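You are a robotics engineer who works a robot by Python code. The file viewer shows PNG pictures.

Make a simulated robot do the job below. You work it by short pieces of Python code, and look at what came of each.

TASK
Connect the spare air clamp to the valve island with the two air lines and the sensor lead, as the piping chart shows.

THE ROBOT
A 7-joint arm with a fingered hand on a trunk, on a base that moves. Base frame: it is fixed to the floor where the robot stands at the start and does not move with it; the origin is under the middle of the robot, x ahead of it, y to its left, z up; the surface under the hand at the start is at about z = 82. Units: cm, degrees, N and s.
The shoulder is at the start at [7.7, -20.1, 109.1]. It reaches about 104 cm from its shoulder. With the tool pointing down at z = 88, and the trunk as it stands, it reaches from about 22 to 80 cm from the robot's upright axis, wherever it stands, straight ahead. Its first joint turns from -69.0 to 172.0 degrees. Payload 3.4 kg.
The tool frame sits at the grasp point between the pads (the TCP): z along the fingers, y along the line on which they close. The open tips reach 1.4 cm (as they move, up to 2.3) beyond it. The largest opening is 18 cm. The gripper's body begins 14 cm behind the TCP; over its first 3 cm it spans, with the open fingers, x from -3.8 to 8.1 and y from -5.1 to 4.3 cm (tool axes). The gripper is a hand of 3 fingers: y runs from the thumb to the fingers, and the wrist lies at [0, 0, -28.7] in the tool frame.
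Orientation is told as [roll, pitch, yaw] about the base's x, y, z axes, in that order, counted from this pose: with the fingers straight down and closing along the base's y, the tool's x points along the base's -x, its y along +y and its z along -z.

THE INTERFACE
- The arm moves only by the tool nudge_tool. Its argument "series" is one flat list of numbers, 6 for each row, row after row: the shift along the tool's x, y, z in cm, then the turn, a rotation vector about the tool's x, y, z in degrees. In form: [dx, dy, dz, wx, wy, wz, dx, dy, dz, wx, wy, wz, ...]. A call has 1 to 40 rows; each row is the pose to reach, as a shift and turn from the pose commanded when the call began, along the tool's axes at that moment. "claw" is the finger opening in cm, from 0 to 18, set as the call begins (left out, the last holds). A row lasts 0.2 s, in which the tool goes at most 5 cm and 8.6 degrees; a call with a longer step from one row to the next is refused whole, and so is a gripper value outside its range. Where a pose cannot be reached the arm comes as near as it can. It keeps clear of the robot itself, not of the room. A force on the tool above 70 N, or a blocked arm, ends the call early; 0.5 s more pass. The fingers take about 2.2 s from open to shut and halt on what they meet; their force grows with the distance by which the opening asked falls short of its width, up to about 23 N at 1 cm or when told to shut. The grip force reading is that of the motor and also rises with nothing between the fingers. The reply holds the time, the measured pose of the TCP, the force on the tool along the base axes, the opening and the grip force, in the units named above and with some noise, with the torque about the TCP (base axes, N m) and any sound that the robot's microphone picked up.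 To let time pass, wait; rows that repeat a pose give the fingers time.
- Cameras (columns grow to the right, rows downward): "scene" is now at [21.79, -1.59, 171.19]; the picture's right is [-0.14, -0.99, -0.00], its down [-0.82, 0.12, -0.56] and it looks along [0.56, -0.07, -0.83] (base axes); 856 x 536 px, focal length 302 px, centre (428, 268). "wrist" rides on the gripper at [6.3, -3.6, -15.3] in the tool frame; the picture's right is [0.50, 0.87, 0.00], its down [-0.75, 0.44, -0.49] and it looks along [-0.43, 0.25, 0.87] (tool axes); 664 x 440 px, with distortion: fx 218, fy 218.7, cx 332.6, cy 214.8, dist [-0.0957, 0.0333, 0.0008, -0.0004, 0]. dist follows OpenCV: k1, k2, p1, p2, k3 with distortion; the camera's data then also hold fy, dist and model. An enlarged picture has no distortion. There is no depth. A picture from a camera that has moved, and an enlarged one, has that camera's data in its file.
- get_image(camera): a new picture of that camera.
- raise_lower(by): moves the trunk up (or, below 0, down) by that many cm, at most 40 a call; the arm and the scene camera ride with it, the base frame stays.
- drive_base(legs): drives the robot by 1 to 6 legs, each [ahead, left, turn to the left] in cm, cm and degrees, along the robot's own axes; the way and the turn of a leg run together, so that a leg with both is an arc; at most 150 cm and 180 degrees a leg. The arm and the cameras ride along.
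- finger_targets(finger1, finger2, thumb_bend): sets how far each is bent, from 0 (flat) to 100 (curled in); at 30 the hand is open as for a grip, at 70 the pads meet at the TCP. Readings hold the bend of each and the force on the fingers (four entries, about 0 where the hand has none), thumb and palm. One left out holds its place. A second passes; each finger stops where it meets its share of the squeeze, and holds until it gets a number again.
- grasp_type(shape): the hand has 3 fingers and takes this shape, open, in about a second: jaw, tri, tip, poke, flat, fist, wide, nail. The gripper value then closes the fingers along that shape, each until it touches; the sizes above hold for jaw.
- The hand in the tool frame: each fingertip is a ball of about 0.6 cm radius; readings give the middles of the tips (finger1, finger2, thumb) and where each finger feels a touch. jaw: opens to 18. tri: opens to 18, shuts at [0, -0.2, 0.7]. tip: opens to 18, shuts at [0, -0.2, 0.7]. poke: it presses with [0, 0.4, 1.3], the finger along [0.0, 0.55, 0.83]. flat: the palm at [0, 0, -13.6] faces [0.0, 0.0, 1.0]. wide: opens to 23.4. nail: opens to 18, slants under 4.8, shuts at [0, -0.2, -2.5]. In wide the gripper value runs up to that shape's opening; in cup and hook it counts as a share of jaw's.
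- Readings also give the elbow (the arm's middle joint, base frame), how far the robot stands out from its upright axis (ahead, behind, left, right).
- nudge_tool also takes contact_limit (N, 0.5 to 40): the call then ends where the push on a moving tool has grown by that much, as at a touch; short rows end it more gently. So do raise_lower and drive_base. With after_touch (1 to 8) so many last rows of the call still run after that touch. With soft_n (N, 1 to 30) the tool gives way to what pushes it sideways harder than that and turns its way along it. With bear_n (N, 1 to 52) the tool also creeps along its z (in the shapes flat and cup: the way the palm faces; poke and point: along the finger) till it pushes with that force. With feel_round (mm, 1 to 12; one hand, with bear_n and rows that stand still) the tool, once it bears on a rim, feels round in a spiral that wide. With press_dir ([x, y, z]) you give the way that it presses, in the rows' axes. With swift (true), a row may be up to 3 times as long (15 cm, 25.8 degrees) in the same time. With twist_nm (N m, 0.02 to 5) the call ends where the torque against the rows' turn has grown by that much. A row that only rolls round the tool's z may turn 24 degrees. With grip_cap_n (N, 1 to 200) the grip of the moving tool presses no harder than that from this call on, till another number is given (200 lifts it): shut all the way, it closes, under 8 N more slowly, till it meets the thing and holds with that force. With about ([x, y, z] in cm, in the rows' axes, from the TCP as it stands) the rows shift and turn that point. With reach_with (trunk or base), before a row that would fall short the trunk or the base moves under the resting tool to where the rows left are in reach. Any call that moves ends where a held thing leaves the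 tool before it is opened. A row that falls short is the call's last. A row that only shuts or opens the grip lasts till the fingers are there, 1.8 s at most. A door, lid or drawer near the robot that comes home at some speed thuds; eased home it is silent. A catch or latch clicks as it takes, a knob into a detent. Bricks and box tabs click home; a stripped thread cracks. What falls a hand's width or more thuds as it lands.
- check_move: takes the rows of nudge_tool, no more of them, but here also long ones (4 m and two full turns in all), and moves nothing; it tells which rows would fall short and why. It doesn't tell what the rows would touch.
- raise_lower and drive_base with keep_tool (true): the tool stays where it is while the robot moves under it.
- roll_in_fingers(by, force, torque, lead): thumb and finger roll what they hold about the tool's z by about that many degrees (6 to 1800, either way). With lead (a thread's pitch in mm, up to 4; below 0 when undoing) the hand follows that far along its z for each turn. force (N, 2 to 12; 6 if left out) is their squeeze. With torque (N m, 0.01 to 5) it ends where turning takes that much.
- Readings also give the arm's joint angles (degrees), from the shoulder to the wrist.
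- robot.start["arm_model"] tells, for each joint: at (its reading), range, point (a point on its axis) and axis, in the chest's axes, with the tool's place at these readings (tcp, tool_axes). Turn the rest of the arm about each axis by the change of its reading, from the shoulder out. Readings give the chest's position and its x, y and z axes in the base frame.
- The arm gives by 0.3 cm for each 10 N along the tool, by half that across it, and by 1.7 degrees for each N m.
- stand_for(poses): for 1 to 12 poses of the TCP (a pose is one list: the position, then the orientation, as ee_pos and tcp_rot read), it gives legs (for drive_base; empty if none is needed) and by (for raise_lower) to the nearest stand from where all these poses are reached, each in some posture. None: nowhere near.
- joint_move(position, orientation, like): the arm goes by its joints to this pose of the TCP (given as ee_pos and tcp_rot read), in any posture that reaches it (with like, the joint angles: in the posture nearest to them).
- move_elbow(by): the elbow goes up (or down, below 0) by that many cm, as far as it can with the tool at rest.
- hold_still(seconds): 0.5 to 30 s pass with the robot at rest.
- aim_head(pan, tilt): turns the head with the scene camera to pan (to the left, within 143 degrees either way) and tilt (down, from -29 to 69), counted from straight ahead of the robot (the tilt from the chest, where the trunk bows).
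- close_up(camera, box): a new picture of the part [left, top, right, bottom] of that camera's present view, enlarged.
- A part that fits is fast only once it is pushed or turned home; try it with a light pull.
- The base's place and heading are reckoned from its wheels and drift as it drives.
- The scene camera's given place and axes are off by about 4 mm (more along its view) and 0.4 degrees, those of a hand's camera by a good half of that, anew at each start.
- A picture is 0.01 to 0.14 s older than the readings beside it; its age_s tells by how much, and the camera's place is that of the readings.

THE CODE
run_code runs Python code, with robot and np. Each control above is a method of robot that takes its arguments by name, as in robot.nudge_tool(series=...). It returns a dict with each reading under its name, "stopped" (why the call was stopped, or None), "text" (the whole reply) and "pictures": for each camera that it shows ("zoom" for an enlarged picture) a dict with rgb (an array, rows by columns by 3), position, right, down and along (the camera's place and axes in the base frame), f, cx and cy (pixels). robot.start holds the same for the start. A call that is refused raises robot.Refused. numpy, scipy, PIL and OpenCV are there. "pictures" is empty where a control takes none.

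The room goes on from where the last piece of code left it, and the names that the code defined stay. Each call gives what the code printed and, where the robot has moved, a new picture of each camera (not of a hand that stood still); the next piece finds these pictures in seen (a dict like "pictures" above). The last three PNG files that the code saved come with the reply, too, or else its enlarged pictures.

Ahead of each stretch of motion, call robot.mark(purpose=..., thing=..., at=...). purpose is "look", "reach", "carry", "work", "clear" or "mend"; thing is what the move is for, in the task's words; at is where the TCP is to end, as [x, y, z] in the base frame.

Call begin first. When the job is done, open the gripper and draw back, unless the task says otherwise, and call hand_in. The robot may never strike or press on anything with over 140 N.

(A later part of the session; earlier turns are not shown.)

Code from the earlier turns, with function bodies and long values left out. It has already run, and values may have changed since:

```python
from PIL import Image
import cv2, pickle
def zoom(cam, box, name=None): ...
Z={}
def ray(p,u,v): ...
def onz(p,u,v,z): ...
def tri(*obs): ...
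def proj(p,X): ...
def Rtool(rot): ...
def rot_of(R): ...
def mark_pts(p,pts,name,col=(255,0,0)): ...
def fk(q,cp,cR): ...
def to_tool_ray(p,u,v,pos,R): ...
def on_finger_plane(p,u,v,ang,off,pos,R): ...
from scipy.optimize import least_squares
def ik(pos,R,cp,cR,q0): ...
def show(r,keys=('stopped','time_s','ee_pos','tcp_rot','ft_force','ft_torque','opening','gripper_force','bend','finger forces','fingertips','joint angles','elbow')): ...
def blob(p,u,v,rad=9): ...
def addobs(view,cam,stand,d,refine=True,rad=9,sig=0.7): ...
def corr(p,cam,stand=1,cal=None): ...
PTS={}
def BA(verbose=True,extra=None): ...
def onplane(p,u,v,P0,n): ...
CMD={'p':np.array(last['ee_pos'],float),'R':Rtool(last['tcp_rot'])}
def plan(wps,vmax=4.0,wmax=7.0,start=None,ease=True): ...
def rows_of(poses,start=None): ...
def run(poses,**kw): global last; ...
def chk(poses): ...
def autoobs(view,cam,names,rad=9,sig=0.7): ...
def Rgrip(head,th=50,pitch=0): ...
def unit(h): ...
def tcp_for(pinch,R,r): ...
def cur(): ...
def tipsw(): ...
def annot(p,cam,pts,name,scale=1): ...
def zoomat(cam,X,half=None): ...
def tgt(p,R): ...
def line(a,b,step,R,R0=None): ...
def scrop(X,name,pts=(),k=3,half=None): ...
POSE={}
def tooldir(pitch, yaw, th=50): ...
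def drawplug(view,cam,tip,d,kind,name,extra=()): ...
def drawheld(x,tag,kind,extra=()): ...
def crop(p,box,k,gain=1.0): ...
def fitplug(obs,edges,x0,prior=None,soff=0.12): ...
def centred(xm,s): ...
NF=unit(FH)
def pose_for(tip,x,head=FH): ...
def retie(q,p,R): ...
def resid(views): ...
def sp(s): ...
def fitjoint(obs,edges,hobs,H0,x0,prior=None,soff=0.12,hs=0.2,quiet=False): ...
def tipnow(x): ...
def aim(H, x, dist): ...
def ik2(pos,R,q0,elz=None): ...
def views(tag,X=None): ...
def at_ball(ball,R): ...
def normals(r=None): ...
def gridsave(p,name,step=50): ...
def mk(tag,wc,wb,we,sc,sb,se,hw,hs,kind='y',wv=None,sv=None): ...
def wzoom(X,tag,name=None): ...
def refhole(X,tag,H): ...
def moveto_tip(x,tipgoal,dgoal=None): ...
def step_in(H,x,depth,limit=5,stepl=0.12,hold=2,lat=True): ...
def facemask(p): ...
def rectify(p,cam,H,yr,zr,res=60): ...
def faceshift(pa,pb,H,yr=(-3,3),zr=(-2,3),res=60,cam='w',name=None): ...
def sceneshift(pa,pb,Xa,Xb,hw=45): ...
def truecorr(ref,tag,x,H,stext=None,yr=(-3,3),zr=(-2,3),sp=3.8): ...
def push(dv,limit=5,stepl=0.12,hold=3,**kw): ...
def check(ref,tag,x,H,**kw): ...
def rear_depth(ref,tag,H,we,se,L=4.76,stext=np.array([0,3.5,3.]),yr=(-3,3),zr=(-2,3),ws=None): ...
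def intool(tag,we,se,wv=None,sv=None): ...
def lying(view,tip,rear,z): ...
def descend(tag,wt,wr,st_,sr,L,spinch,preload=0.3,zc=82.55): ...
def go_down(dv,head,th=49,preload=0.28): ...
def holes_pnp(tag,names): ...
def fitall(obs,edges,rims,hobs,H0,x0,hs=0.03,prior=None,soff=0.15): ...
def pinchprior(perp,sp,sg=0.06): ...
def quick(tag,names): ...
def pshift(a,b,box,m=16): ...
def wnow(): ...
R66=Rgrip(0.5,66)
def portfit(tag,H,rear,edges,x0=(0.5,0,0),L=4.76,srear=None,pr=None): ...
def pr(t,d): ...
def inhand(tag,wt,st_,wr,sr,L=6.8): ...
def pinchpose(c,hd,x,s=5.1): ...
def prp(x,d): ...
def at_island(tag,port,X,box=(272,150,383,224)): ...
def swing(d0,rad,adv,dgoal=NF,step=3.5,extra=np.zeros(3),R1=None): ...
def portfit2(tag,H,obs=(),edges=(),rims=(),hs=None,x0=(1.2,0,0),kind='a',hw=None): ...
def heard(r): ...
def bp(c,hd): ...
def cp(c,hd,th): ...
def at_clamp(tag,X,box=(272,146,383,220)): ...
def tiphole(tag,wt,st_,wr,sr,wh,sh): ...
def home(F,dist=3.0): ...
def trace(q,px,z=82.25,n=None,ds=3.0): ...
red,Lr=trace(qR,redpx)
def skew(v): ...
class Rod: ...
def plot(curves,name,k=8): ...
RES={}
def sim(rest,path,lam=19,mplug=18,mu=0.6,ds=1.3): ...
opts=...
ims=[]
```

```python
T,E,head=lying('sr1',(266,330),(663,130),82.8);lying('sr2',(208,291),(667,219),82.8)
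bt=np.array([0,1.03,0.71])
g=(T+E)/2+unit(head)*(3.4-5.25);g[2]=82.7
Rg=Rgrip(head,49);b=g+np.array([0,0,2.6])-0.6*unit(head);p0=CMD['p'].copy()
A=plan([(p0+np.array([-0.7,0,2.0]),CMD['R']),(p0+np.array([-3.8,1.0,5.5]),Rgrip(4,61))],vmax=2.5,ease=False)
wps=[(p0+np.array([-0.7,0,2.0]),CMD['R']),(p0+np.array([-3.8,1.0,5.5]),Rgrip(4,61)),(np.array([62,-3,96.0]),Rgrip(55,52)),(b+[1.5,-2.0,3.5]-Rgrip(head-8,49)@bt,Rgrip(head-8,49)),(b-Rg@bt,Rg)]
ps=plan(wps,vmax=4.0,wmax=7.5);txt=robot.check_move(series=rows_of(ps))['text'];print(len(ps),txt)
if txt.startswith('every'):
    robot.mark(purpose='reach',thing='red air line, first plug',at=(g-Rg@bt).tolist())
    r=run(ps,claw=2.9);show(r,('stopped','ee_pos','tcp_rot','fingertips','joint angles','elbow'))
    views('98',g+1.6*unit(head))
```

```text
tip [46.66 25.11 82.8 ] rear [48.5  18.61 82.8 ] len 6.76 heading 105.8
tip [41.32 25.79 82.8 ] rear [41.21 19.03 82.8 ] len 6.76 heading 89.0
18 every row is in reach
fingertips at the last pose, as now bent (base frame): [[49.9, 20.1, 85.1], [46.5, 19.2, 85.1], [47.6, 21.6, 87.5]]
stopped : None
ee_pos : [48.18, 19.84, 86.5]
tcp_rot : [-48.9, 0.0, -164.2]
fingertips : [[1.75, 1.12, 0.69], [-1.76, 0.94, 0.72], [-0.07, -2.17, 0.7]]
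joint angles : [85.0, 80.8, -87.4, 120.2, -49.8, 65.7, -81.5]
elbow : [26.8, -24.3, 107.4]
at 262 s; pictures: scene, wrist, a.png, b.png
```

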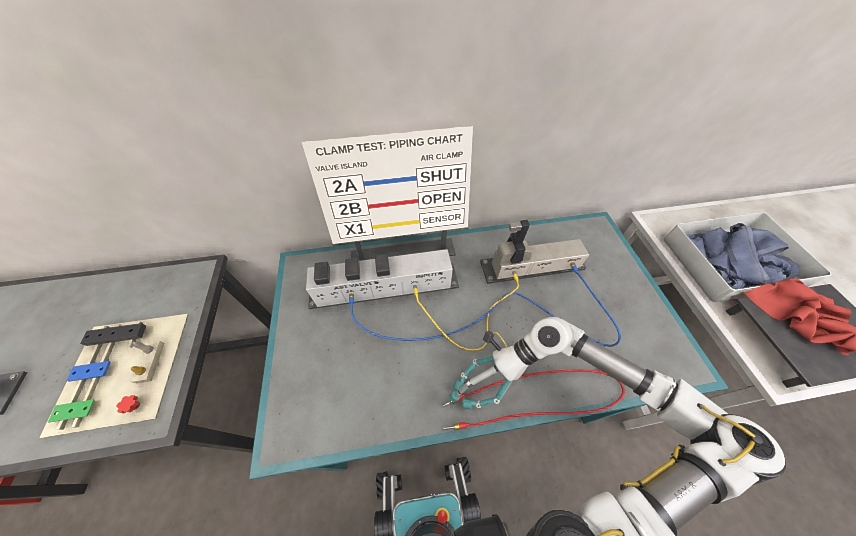

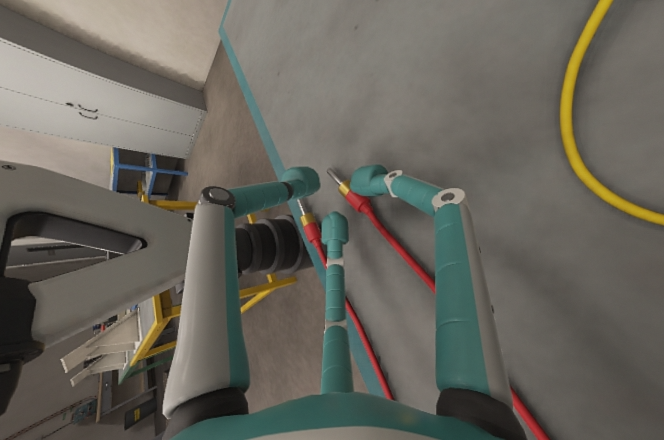

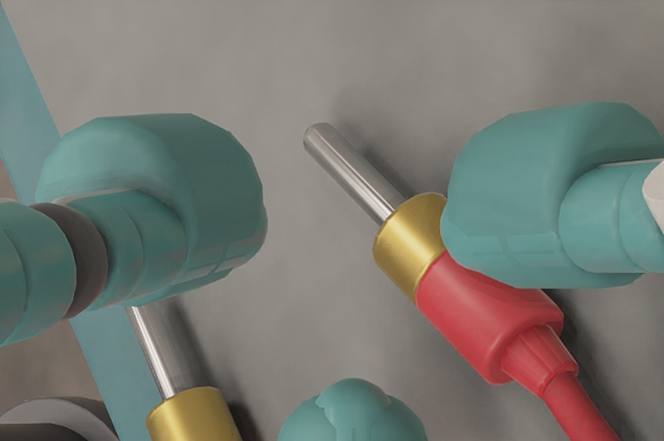

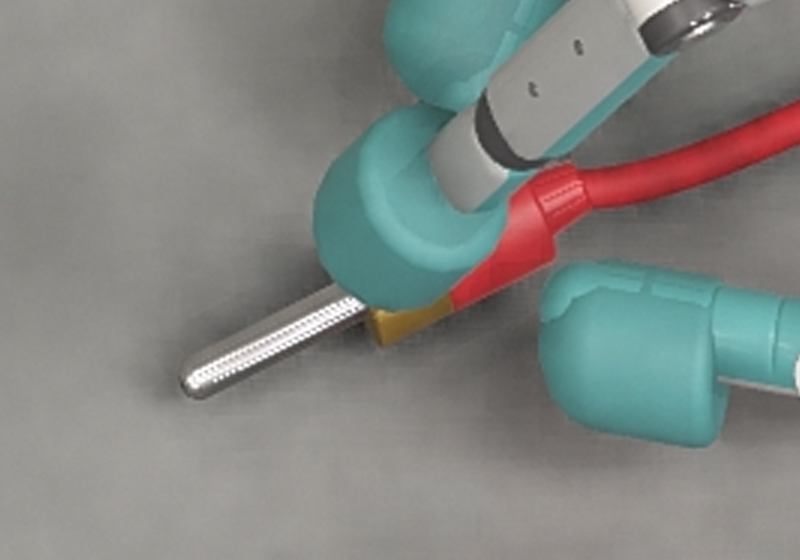

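```python
def go_down(dv,head,th=49,preload=0.6):
    Rg=Rgrip(head,th);b0=CMD['p']+CMD['R']@bt
    pts=[b0+dv*[.7,.7,.3],b0+dv*[1,1,.6],b0+dv*[1,1,.85],b0+dv,b0+dv+[0,0,-0.6*preload],b0+dv+[0,0,-preload]]
    ps=[(b-Rg@bt,Rg) for b in pts];ps+=[ps[-1]]*2
    r=run(ps,contact_limit=20);print(r['stopped'],r.get('mean force'),r['ft_force'],r['finger forces'],r['fingertips']);normals();print(tipsw());return r
dv,head=descend('98',(312,130),(558,383),(186,390),(585,190),6.8,5.3,zc=82.8)
print(cur()[0]-CMD['p'])
if abs(head-105.8)<4 and np.linalg.norm(dv[:2])<1.2:
    r=go_down(dv,head,49,0.62);ff=r['finger forces']
    if not r['stopped'] and min(ff[:2])>3.6 and max(ff[:2])<7.5:
        r=robot.finger_targets(finger1=74,finger2=74,thumb_bend=61.5);last=r
        show(r,('ft_force','bend','finger forces','fingertips'));normals();print(tipsw())
    views('99',cur()[0]+cur()[1]@bt+1.6*unit(head))
```

```text
tri [46.7  25.12 82.69] [0.05, 0.05] wrist on z [46.8  25.07 82.8 ]
tri [48.49 18.58 82.81] [0.02, 0.02] wrist on z [48.5 18.6 82.8]
heading 105.31631059364568 len 6.785249212078143 goal [48.1  20.02 82.7 ] shift [-0.12  0.32 -2.56]
[-0.03  0.2  -0.04]
None [0.08, -1.61, 10.25] [-0.2, -1.3, 12.8] [6.6, 6.6, 0.0, 0.1, 0.0, 0.0] [[1.67, 0.71, 0.59], [-1.74, 0.75, 0.69], [-0.07, -2.17, 0.7]]
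 offset (world) [-0.29  0.36 -0.85]
 offset (world) [ 0.11  0.44 -0.69]
[[49.69 20.45 82.73]
 [46.39 19.59 82.64]
 [47.5  21.9  84.83]]
ft_force : [0.3, -1.5, 3.1]
bend : [68.0, 68.0, 61.0]
finger forces : [7.4, 8.2, 0.0, 0.0, 0.0, 0.0]
fingertips : [[1.21, 0.24, 0.55], [-1.05, 0.28, 0.5], [0.03, -2.69, 0.66]]
 offset (world) [-0.27 -0.17 -0.01]
 offset (world) [ 0.22  0.08 -0.1 ]
[[49.17 20.6  82.74]
 [47.01 19.93 82.75]
 [47.49 22.23 84.87]]
at 266 s; pictures: scene, wrist, a.png, b.png
```

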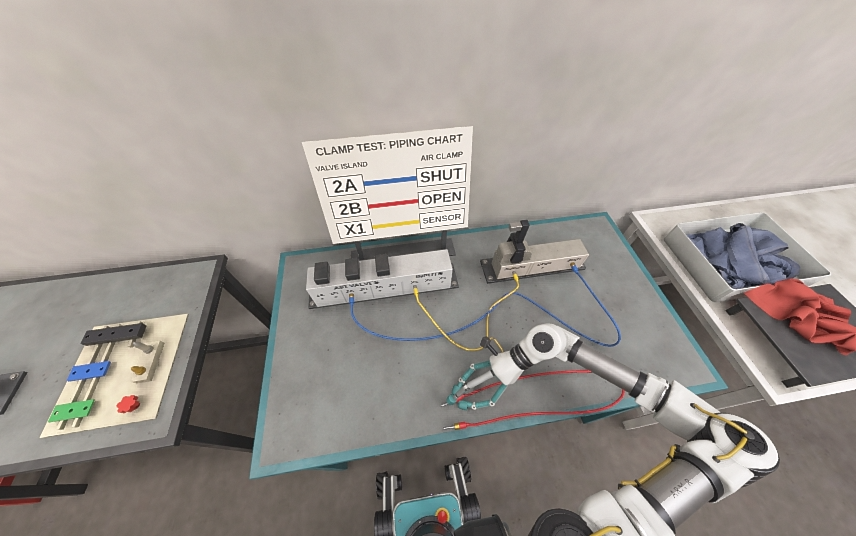

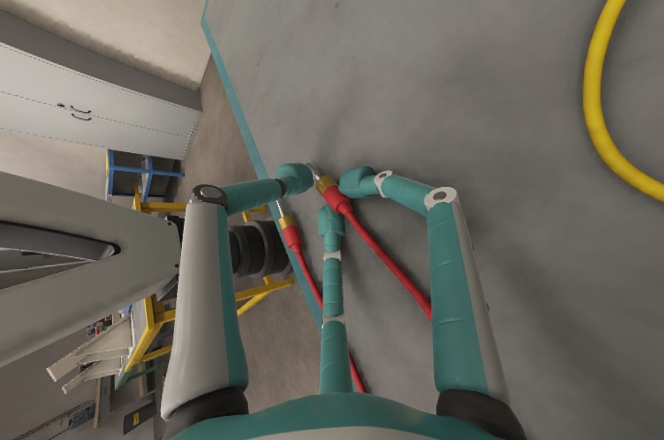

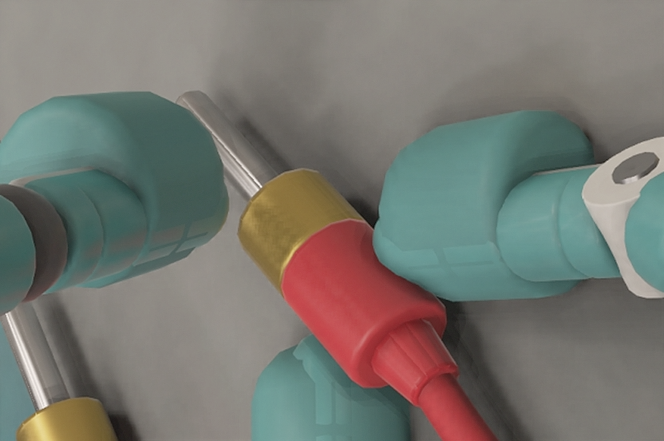

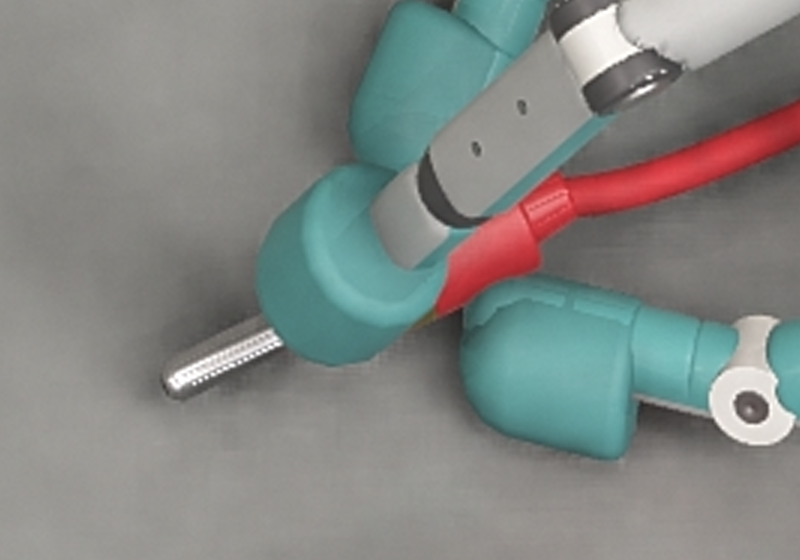

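```python
bm=np.array([0.0,0.5,0.55])
W1=[cp([48.9,20.3,84.8],101,50),cp([54,20,87.5],82,53),cp([63,17.5,89.5],52,57),cp([72.5,9,91],14,60),cp([75,-3,91.2],-8,62)]
W2=[cp([75.3,-11,90],-12,63),cp([76.2,-14.6,87.6],-8,63)]
txt=robot.check_move(series=rows_of(plan(W1+W2,vmax=2.8,wmax=6.5)))['text'];print(txt)
if txt.startswith('every'):
    robot.mark(purpose='carry',thing='red air line to OPEN',at=cp([76.5,-15.2,87.8],0.5,64)[0].tolist())
    r=run(plan(W1,vmax=2.8,wmax=6.5));show(r,('stopped','time_s','ee_pos','ft_force','ft_torque','finger forces','fingertips','joint angles'));normals()
    views('100',cur()[0]+cur()[1]@np.array([0,-1,2]))
```

```text
every row is in reach
fingertips at the last pose, as now bent (base frame): [[76.0, -15.6, 87.9], [76.4, -13.3, 87.9], [77.7, -14.6, 90.5]]
stopped : None
time_s : 270.9
ee_pos : [74.75, -2.94, 91.84]
ft_force : [0.0, 0.1, -0.2]
ft_torque : [-0.02, 0.02, -0.01]
finger forces : [6.7, 6.7, 0.1, 0.1, 0.1, 0.0]
fingertips : [[1.17, 0.5, 0.54], [-1.12, 0.71, 0.62], [0.03, -2.69, 0.66]]
joint angles : [89.3, 84.3, -75.5, 131.0, -144.5, 60.8, 68.2]
 offset (world) [0.09 0.33 0.06]
 offset (world) [ 0.11 -0.42  0.21]
at 271 s; pictures: scene, wrist, a.png, b.png
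```

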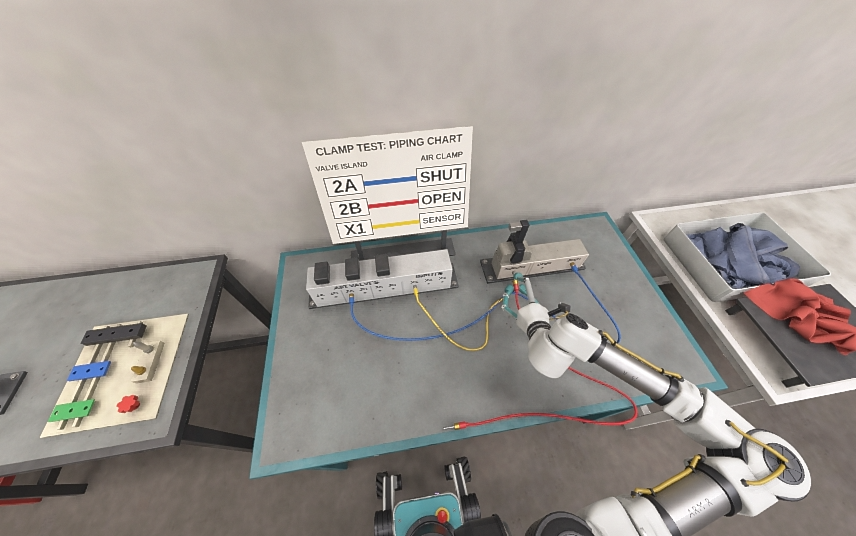

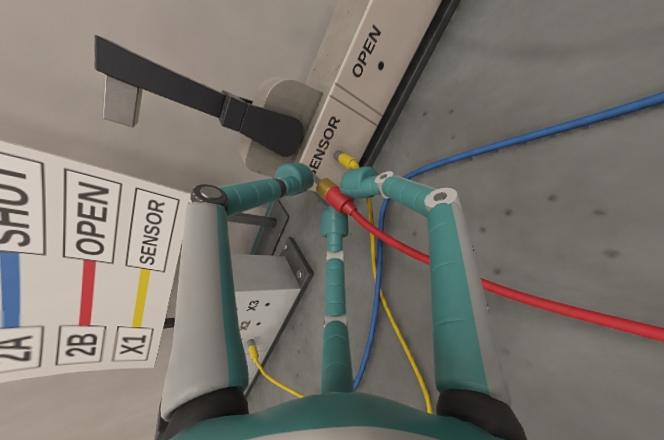

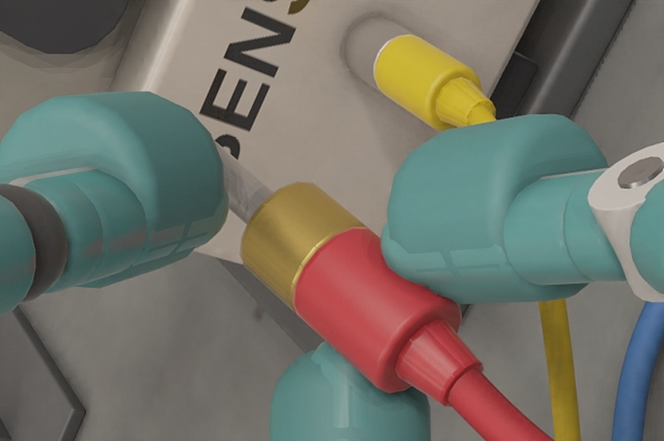

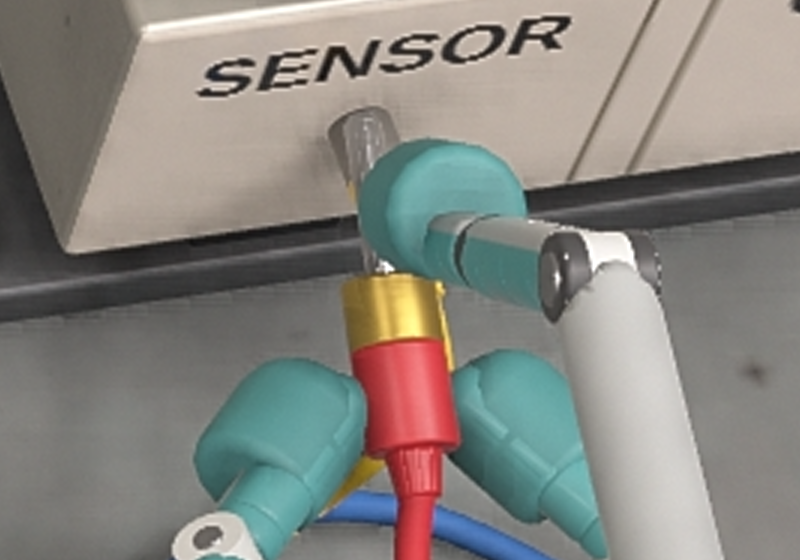

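```python
zz=zoom('scene',[425,335,665,455]);qz=corr(zz,'s');im=zz['rgb'].copy()
p1=[[48.9,20.3,2.1,101,0],[54,20,4.8,82,4],[63,17.5,6.8,52,8],[72.5,9,8.3,14,11],[75,-3,8.5,-8,13]]
p2=[[75,-3,8.5,-8,13],[75.3,-11,7.3,-12,14],[76.4,-14.8,4.9,-8,14],[77.5,-15.2,5,0,5]]
import copy
SIM={}
for (lam,mp,mu),c in zip(((19,18,.6),(23,18,.6),(23,10,.35),(28,18,.4)),((0,0,255),(0,160,0),(255,0,255),(0,0,0))):
    rod,lg=sim(red,p1,lam,mp,mu,ds=1.5);SIM[lam,mp,mu]=copy.deepcopy(rod)
    u=np.array([proj(qz,X+[0,0,82.4]) for X in rod.x]);cv2.polylines(im,[u.round().astype(np.int32)],False,c,1,cv2.LINE_AA)
    rod.follow(p2,ds=.7);rod.follow([p2[-1],[77.6,-15.2,5,0,5]],ds=.01);print(lam,mp,mu,'free end',rod.x[-1].round(1),'min',rod.x.min(0).round(1),'on table from y',rod.x[15:][rod.x[15:,0]>38.5][0].round(1))
Image.fromarray(im).save('a.png')
```

```text
19 18 0.6 free end [41.3 21.9 -0.2] min [ 31.  -25.1  -4.4] on table from y [38.6 -7.6 -0.6]
23 18 0.6 free end [42.3 22.4 -0.2] min [ 31.8 -24.4  -8.8] on table from y [39.1  4.5 -0.5]
23 10 0.35 free end [42.1 21.8 -0.1] min [ 31.9 -25.5  -7.2] on table from y [39.1 -2.1 -0.6]
28 18 0.4 free end [44.6 23.5 -0.2] min [ 30.9 -23.2  -7. ] on table from y [39.4  3.  -0.5]
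at 271 s; pictures: a.png
```

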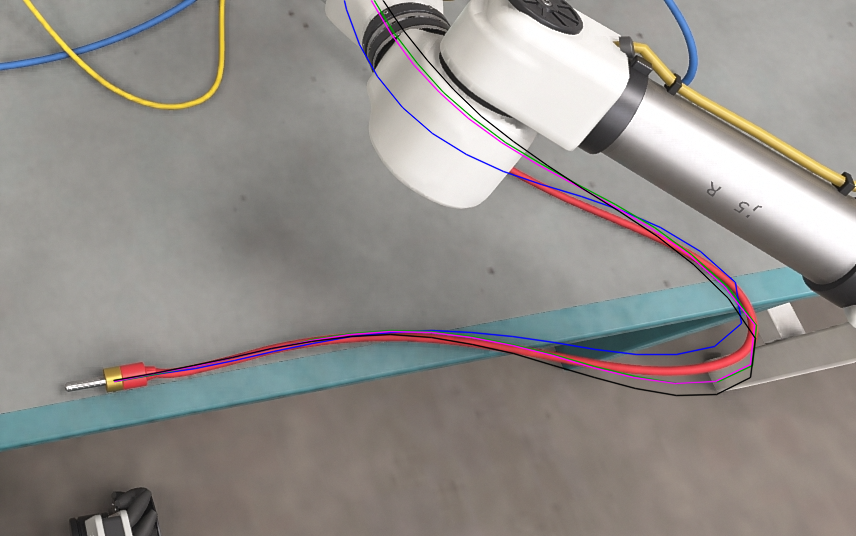

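```python
HOc=PTS['OPEN']+np.array([0.03,-0.03,-0.03])
Rg=Rgrip(-1,63);xt=bm+5.25*tooldir(0,1.0)
g=(HOc-1.3*NF-Rg@xt,Rg)
r=run(plan([cp([75.3,-10.5,90],-9,63),g],vmax=2.2,wmax=5),contact_limit=4);show(r,('stopped','time_s','ee_pos','ft_force','ft_torque','finger forces','fingertips','joint angles'));normals()
at_clamp('101',HOc-3.7*NF)
```

```text
stopped : None
time_s : 276.8
ee_pos : [75.89, -15.12, 87.43]
ft_force : [1.2, 0.3, 0.5]
ft_torque : [0.0, 0.03, -0.01]
finger forces : [6.6, 6.7, 0.0, 0.0, 0.0, 0.0]
fingertips : [[1.17, 0.5, 0.54], [-1.12, 0.71, 0.62], [0.03, -2.69, 0.66]]
joint angles : [80.1, 95.9, -78.1, 111.7, -130.9, 24.3, 44.4]
 offset (world) [0.01 0.36 0.1 ]
 offset (world) [ 0.06 -0.48  0.17]
at 277 s; pictures: scene, wrist, b.png, a.png
```

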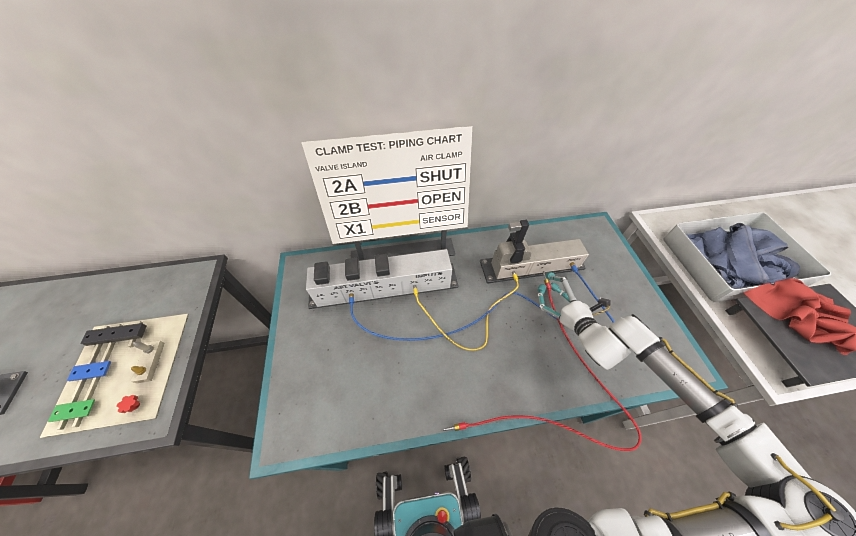

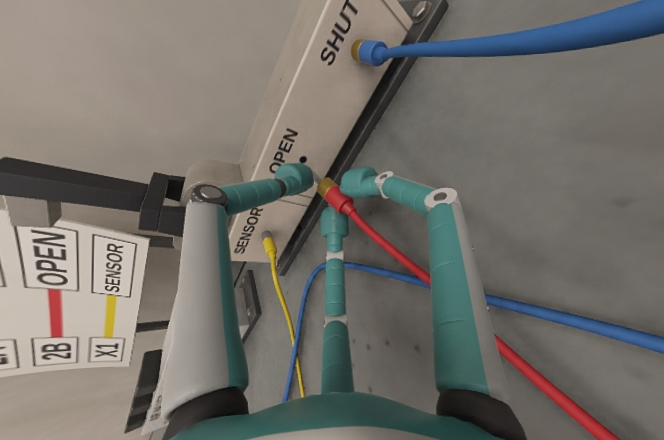

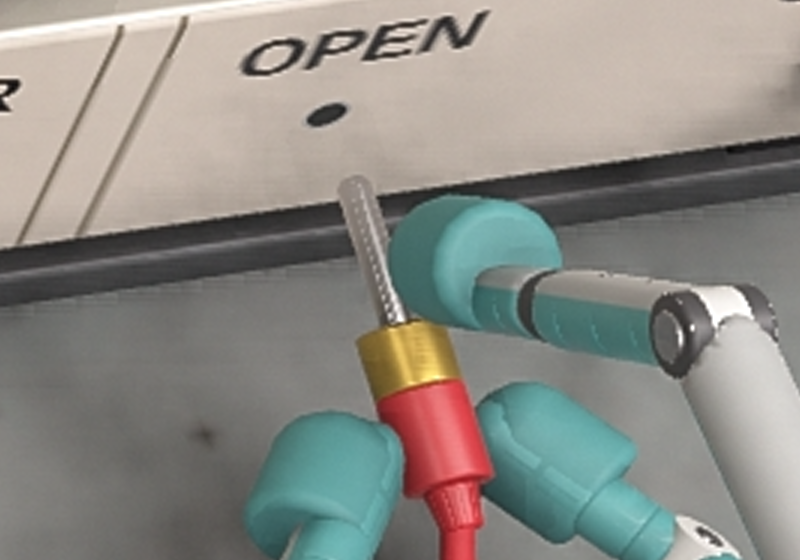

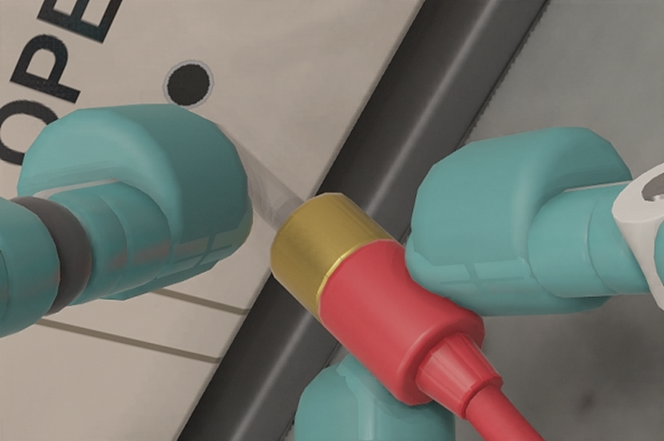

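```python
bm=np.array(last['fingertips'])[:2].mean(0)
def fitheld(tag,obs,pairs,hobs,H0,x0,hs=0.15):
    Q={'w':corr(Z['w'+tag],'w'),'s':corr(Z['s'+tag],'s')};p,R=POSE[tag]
    def f(x):
        d=R@tooldir(x[3],x[4]);t=p+R@x[:3];H=x[5:8];O={'w':0,'s':x[8]*Q['s']['right']+x[9]*Q['s']['down']};res=[]
        def px(cam,X,u,v,sg):
            q=Q[cam];X=X+O[cam];return list((proj(q,X)-(u+.5,v+.5))*((X-q['position'])@q['along'])/q['f']/sg)
        for cam,s,u,v,sg in obs: res+=px(cam,t-s*d,u,v,sg)
        for cam,a,b in pairs:
            h=[]
            for u,v in (a,b):
                o,e=ray(Q[cam],u+.5,v+.5);n=np.cross(e,d);n/=np.linalg.norm(n);h.append((t+O[cam]-o)@n)
            res.append((h[0]+h[1])/2/.02)
        for cam,u,v in hobs: res+=px(cam,H,u,v,.015)
        v=x[:3]-bm;dt=tooldir(x[3],x[4]);w=v-(v@dt)*dt
        return np.r_[res,w/0.12,x[8:]/.2,(H-H0)/hs]
    s=least_squares(f,np.r_[x0,H0,0,0]);x=s.x;C=np.linalg.inv(s.jac.T@s.jac);J=np.zeros((3,10));J[:,:3]=-R;J[:,5:8]=np.eye(3)
    d=R@tooldir(x[3],x[4]);T=p+R@x[:3];dt=tooldir(x[3],x[4]);v=x[:3]-bm
    print('x',x,'\nres',s.fun.round(1),'\nhole-tip',x[5:8]-T,'sd',np.sqrt(np.diag(J@C@J.T)),'heading %.1f pitch %.1f'%(np.degrees(np.arctan2(d[1],d[0])),np.degrees(np.arcsin(d[2]))),'s %.2f'%(v@dt),'perp',v-(v@dt)*dt)
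    return T,d,x[5:8],x[:5]
wh=blob(Z['w101'],188,83,26);sh=blob(Z['s101'],326,114,26)
T,d,Hh,xx=fitheld('101',[('s',0.08,353,181,.04),('s',6.8,461,522,.07),('w',6.8,484,400,.04)],
  [('w',(340,196),(274,272)),('w',(368,220),(302,303)),('w',(472,312),(390,393)),('w',(280,182),(262,215)),('s',(358,345),(447,330)),('s',(372,393),(460,372)),('s',(348,228),(382,220))],[('w',*wh),('s',*sh)],PTS['OPEN'],np.r_[bm+5.25*tooldir(0,3),0,3])
e=Hh-(T-0.3*d);lat=e-(e@NF)*NF;print(e,lat)
p,R=cur();rad=(T-0.3*d-(p+R@bm))@d;print('rad',rad)
def seat(e,d,deep=0.3):
    lat=e-(e@NF)*NF;c0=CMD['p'].copy();Rc=CMD['R']
    ps=[(c0+lat*.7+0.35*(e@NF)*NF,Rc),(c0+lat+(e@NF-0.5)*NF,Rc),(c0+e-0.25*NF,Rc),(c0+e,Rc),(c0+e+0.6*deep*NF,Rc),(c0+e+deep*NF+0.08*d,Rc)];ps+=[ps[-1]]
    r=run(ps);show(r,('stopped','time_s','ee_pos','mean force','ft_force','finger forces','fingertips'));return r
if np.linalg.norm(lat)<0.8 and 0.8<e@NF<2.2:
    robot.mark(purpose='work',thing='red air line into OPEN',at=(Hh-2.6*NF+[0,0,.6]).tolist())
    r=seat(e,d);at_clamp('102',HOc-3.0*NF)
```

```text
x [ -0.22  -2.99   4.36   1.99   2.35  82.64 -15.15  87.92   0.06   0.07] 
res [-0.6 -0.4  0.4  2.1 -1.   0.   0.2  0.6  0.3 -0.4 -0.6 -0.   0.6  0.2  0.3  0.2 -0.3 -0.3 -0.9 -0.8  0.3  0.3  0.2  0.5  0.7] 
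hole-tip [ 1.5  -0.17 -0.21] sd [0.04 0.02 0.04] heading 1.6 pitch 15.1 s 5.22 perp [-0.03 -0.1  -0.09]
[ 1.79 -0.17 -0.13] [ 0.   -0.18 -0.13]
rad 4.92289613857456
stopped : None
time_s : 278.3
ee_pos : [78.12, -15.27, 87.21]
ft_force : [-1.2, -0.6, -0.8]
finger forces : [6.9, 6.5, 0.0, 0.1, 0.0, 0.0]
fingertips : [[1.17, 0.5, 0.54], [-1.12, 0.71, 0.62], [0.03, -2.69, 0.66]]
at 278 s; pictures: scene, wrist, b.png, a.png
```

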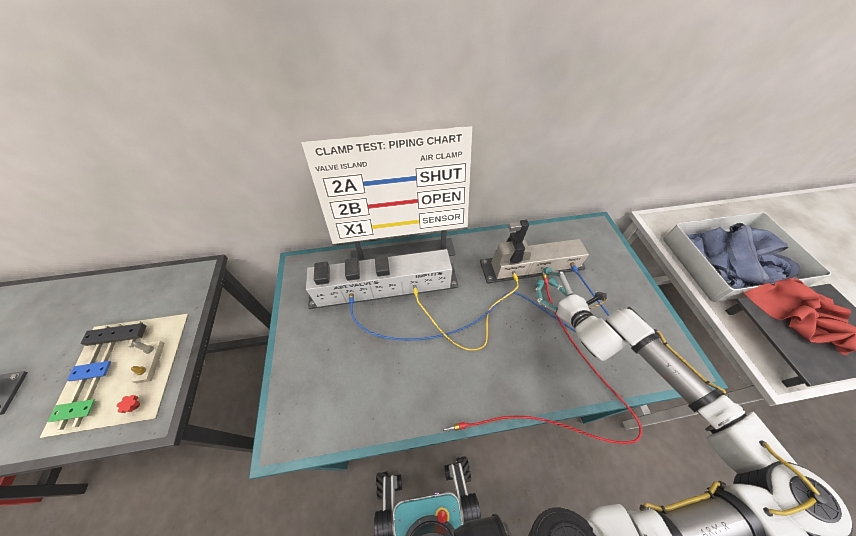

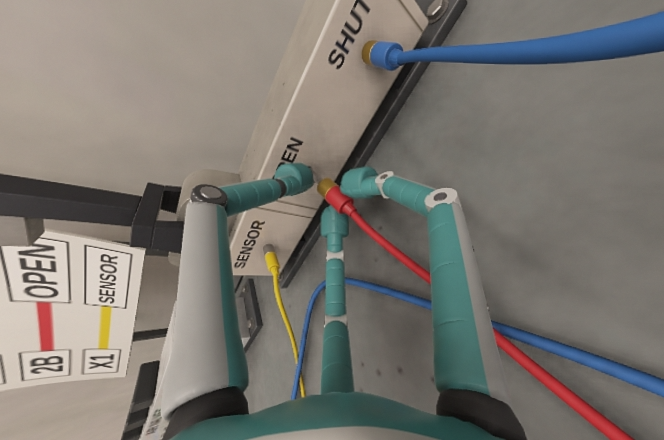

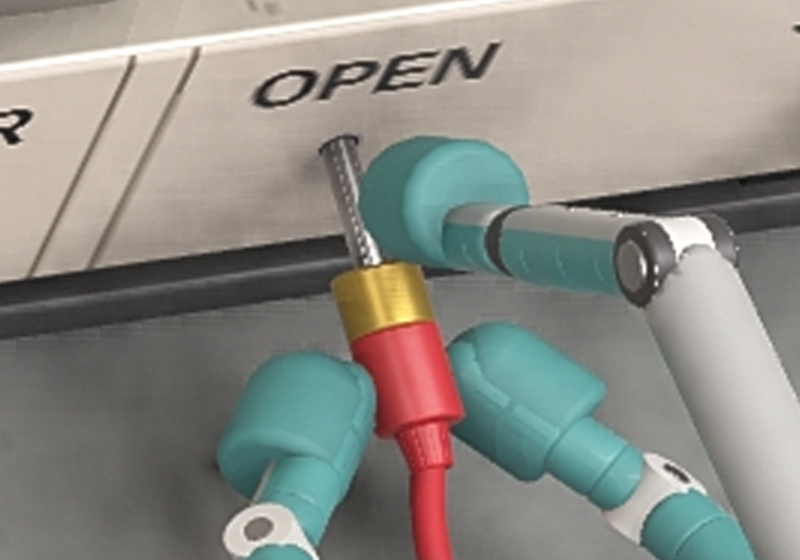

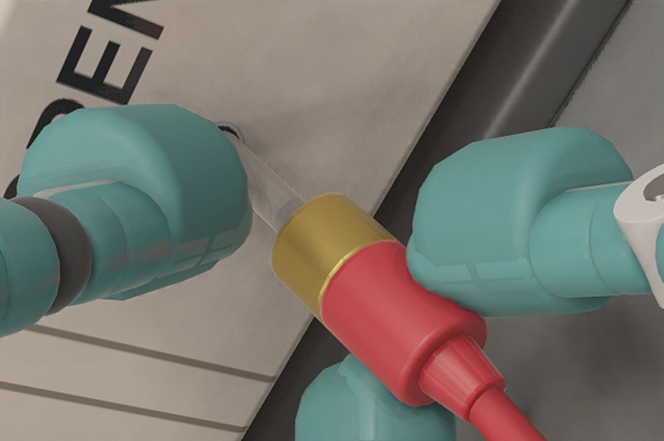

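```python
ps=swing(d,4.55,0.62,R1=R66,step=3.0);l=ps[-1];ps+=[(l[0]+0.2*NF+[0,0,.03],l[1]),(l[0]+0.4*NF+[0,0,.06],l[1])];ps+=[ps[-1]]*2
r=run(ps);show(r,('stopped','time_s','ee_pos','mean force','ft_torque','finger forces','fingertips'));normals()
at_clamp('103',HOc-2.5*NF);tw=tipsw();dep=5.22-(Hh-tw[:2].mean(0))@NF;print(tw,cur()[0]-CMD['p'],'depth',dep)
F=r['mean force']
if dep>0.95 and -7.5<F[0]<-3.5 and abs(F[1])<2 and abs(F[2])<2:
    r=robot.finger_targets(finger1=63.5,finger2=63.5,thumb_bend=63.5);last=r;show(r,('ft_force','bend','finger forces','fingertips'))
    r=push(-0.68*NF+[0,0,-0.12],limit=None,stepl=0.35,hold=0)
    at_clamp('104',HOc-2.5*NF);print(tipsw(),cur()[0]-CMD['p'])
```

```text
stopped : None
time_s : 280.4
ee_pos : [78.65, -15.25, 88.58]
mean force : [-5.97, -0.57, -0.92]
ft_torque : [0.02, 0.03, -0.02]
finger forces : [7.2, 6.9, 0.1, 0.0, 0.0, 0.0]
fingertips : [[1.21, 0.6, 0.52], [-1.04, 0.86, 0.59], [0.03, -2.69, 0.66]]
 offset (world) [-0.03  0.36 -0.01]
 offset (world) [ 0.1  -0.38  0.2 ]
[[ 78.89 -16.46  87.83]
 [ 78.82 -14.21  87.55]
 [ 80.36 -15.25  90.76]] [-0.3   0.1   0.16] depth 1.4385935843343303
ft_force : [-0.3, -0.3, 0.2]
bend : [63.0, 63.0, 63.0]
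finger forces : [0.0, 0.0, 0.1, 0.0, 0.0, 0.0]
fingertips : [[2.05, 1.05, 0.75], [-1.96, 1.24, 0.76], [-0.02, -2.19, 0.68]]
stopped None | F [-0.4, 0.2, 0.7] | fingers [0.0, 0.0, 0.0, 0.0, 0.1, 0.1] [[1.89, 1.11, 0.77], [-1.96, 1.24, 0.76], [-0.02, -2.19, 0.68]]
[[ 78.46 -17.08  87.1 ]
 [ 78.36 -13.24  86.97]
 [ 79.7  -15.15  90.15]] [-0.08  0.17  0.12]
at 282 s; pictures: scene, wrist, b.png, a.png
```

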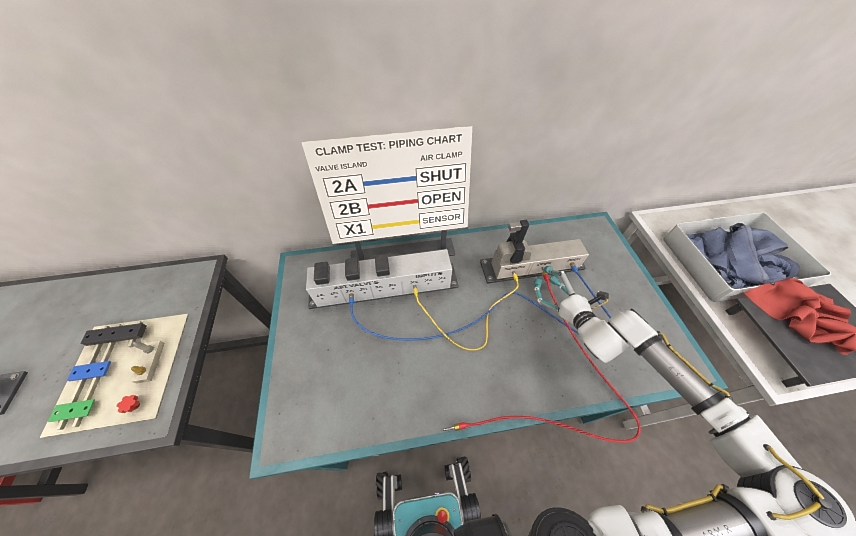

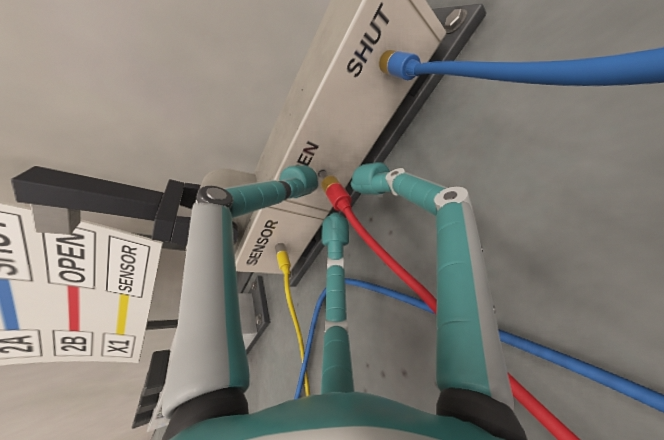

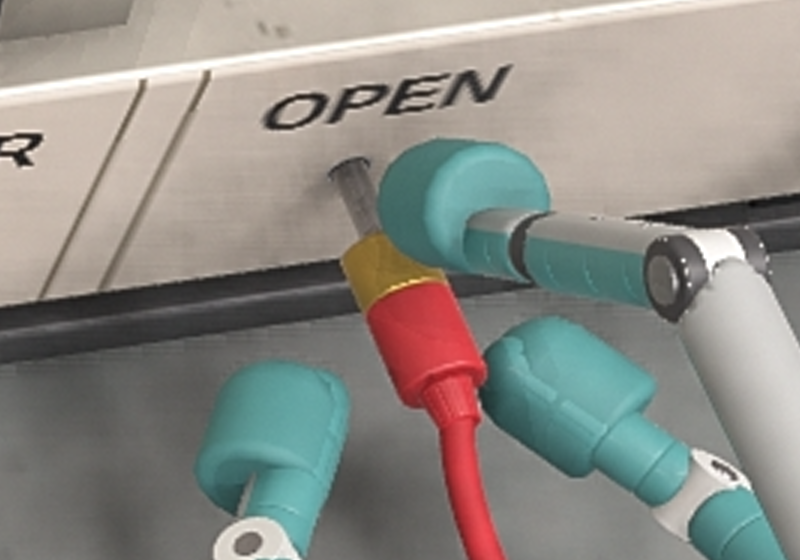

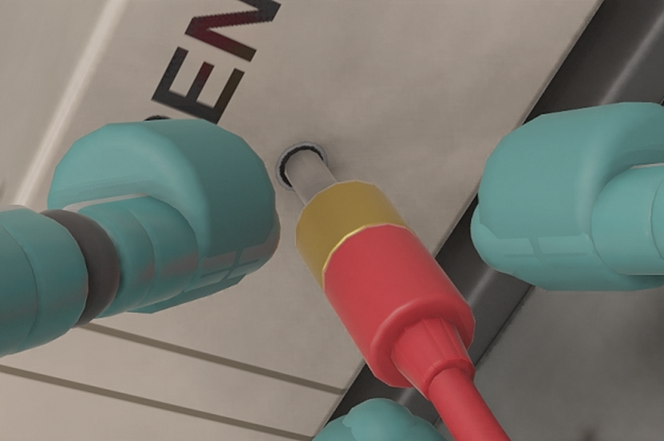

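```python
r=run([(CMD['p'],CMD['R'])]*4,claw=0);show(r,('mean force','ft_force','finger forces','fingertips','opening'))
ff=r['finger forces'];F=np.array(r['ft_force']);snapped=False
if min(ff[0],ff[1],ff[4])>10:
    r=home(F,3.0);snapped=any('snap' in l for l in heard(r));xh=r['ee_pos'][0]
    if snapped and not r['stopped']:
        r=push(-((-r['mean force'][0]+4.8)/15.5)*NF+[0,0,-0.22],limit=None,stepl=0.28,hold=2);print(xh,r['ee_pos'])
at_clamp('105',HOc-2.0*NF);print(tipsw(),cur()[0]-CMD['p'])
```

```text
mean force : [0.5, 0.07, 0.37]
ft_force : [0.9, -0.4, 0.0]
finger forces : [15.5, 14.4, 0.0, 0.1, 13.5, 0.0]
fingertips : [[1.25, 0.72, 0.75], [-0.97, 0.49, 0.77], [0.03, -0.92, 0.65]]
opening : 1.18
stopped : None
ee_pos : [80.43, -15.05, 88.85]
mean force : [-18.59, 2.62, 0.31]
ft_force : [-18.5, 2.2, 1.2]
finger forces : [24.0, 23.4, 0.1, 0.0, 20.4, 0.0]
fingertips : [[1.26, 0.95, 0.76], [-0.94, 0.78, 0.72], [-0.04, -0.49, 0.42]]
['heard: snap']
stopped None | F [7.99, 0.79, 0.52] | fingers [21.6, 17.7, 0.0, 0.1, 18.6, 0.0] [[1.3, 0.78, 0.74], [-0.9, 0.3, 0.69], [-0.03, -0.53, 0.51]]
80.43 [80.18, -15.12, 88.73]
[[ 80.56 -16.42  87.73]
 [ 80.68 -14.22  88.17]
 [ 80.86 -15.08  89.01]] [0. 0. 0.]
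at 290 s; pictures: scene, wrist, b.png, a.png
```

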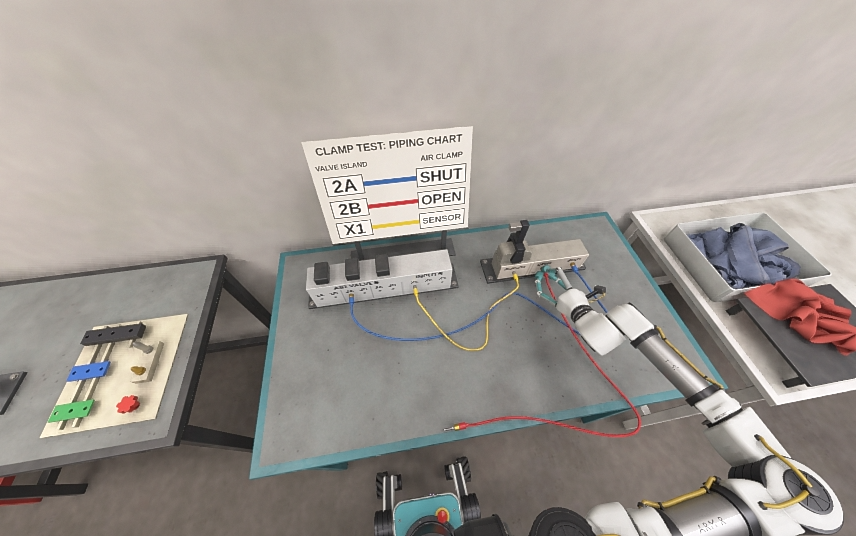

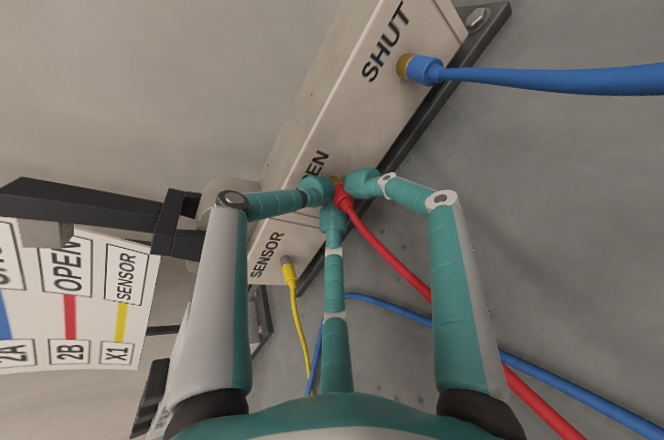

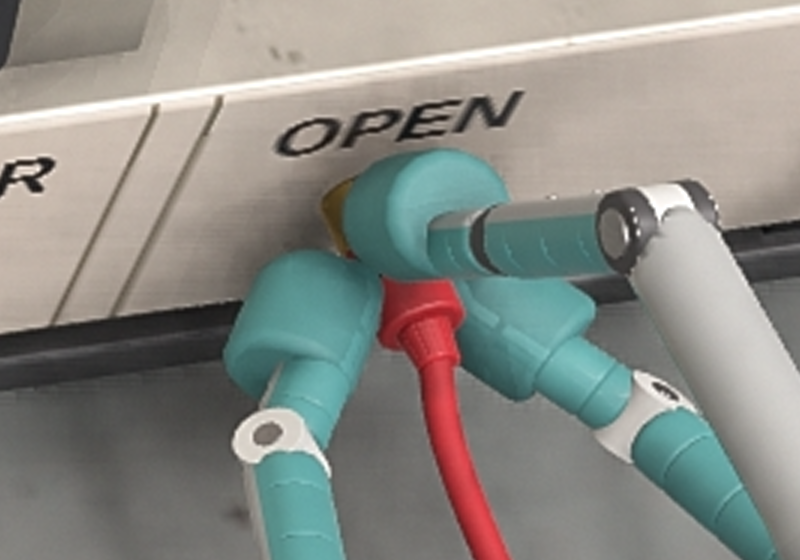

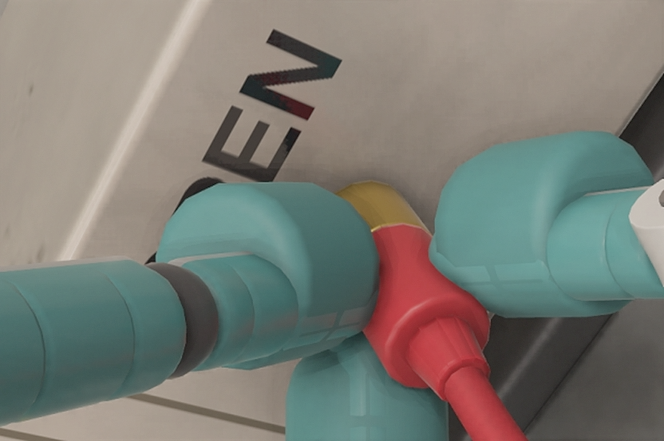

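```python
CMD.update(p=CMD['p']-0.43*NF,R=R66)
robot.mark(purpose='clear',thing='red air line at OPEN',at=(CMD['p']+[-3.5,1,5]).tolist())
r=run([(CMD['p']+0.2*NF,CMD['R'])]*3,claw=2.9);show(r,('ee_pos','tcp_rot','ft_force','finger forces','fingertips'));print(cur()[0]-CMD['p'])
Z['sr2']=scrop(np.array([41,23,82.8]),'b.png')
zz=zoom('scene',[425,255,685,455]);qz=corr(zz,'s');im=zz['rgb'].copy()
rod,lg=sim(red,p1+p2[1:]+[[80.5,-15.2,5,0,0]],21,18,.5,ds=1.5);rod.K[0]*=50;rod.follow([[80.5,-15.2,5,0,0],[80.6,-15.2,5,0,0]],ds=.02)
u=np.array([proj(qz,X+[0,0,82.4]) for X in rod.x]);cv2.polylines(im,[u.round().astype(np.int32)],False,(0,0,0),1,cv2.LINE_AA);Image.fromarray(im).save('a.png')
rodA=copy.deepcopy(rod)
```

```text
ee_pos : [79.87, -15.23, 88.63]
tcp_rot : [-66.0, 0.5, 90.5]
ft_force : [0.3, 0.0, -0.3]
finger forces : [0.0, 0.1, 0.1, 0.1, 0.0, 0.0]
fingertips : [[1.87, 1.1, 0.75], [-1.99, 1.1, 0.66], [-0.02, -1.99, 0.51]]
[-0.08 -0.11 -0.1 ]
at 291 s; pictures: scene, wrist, b.png, a.png
```

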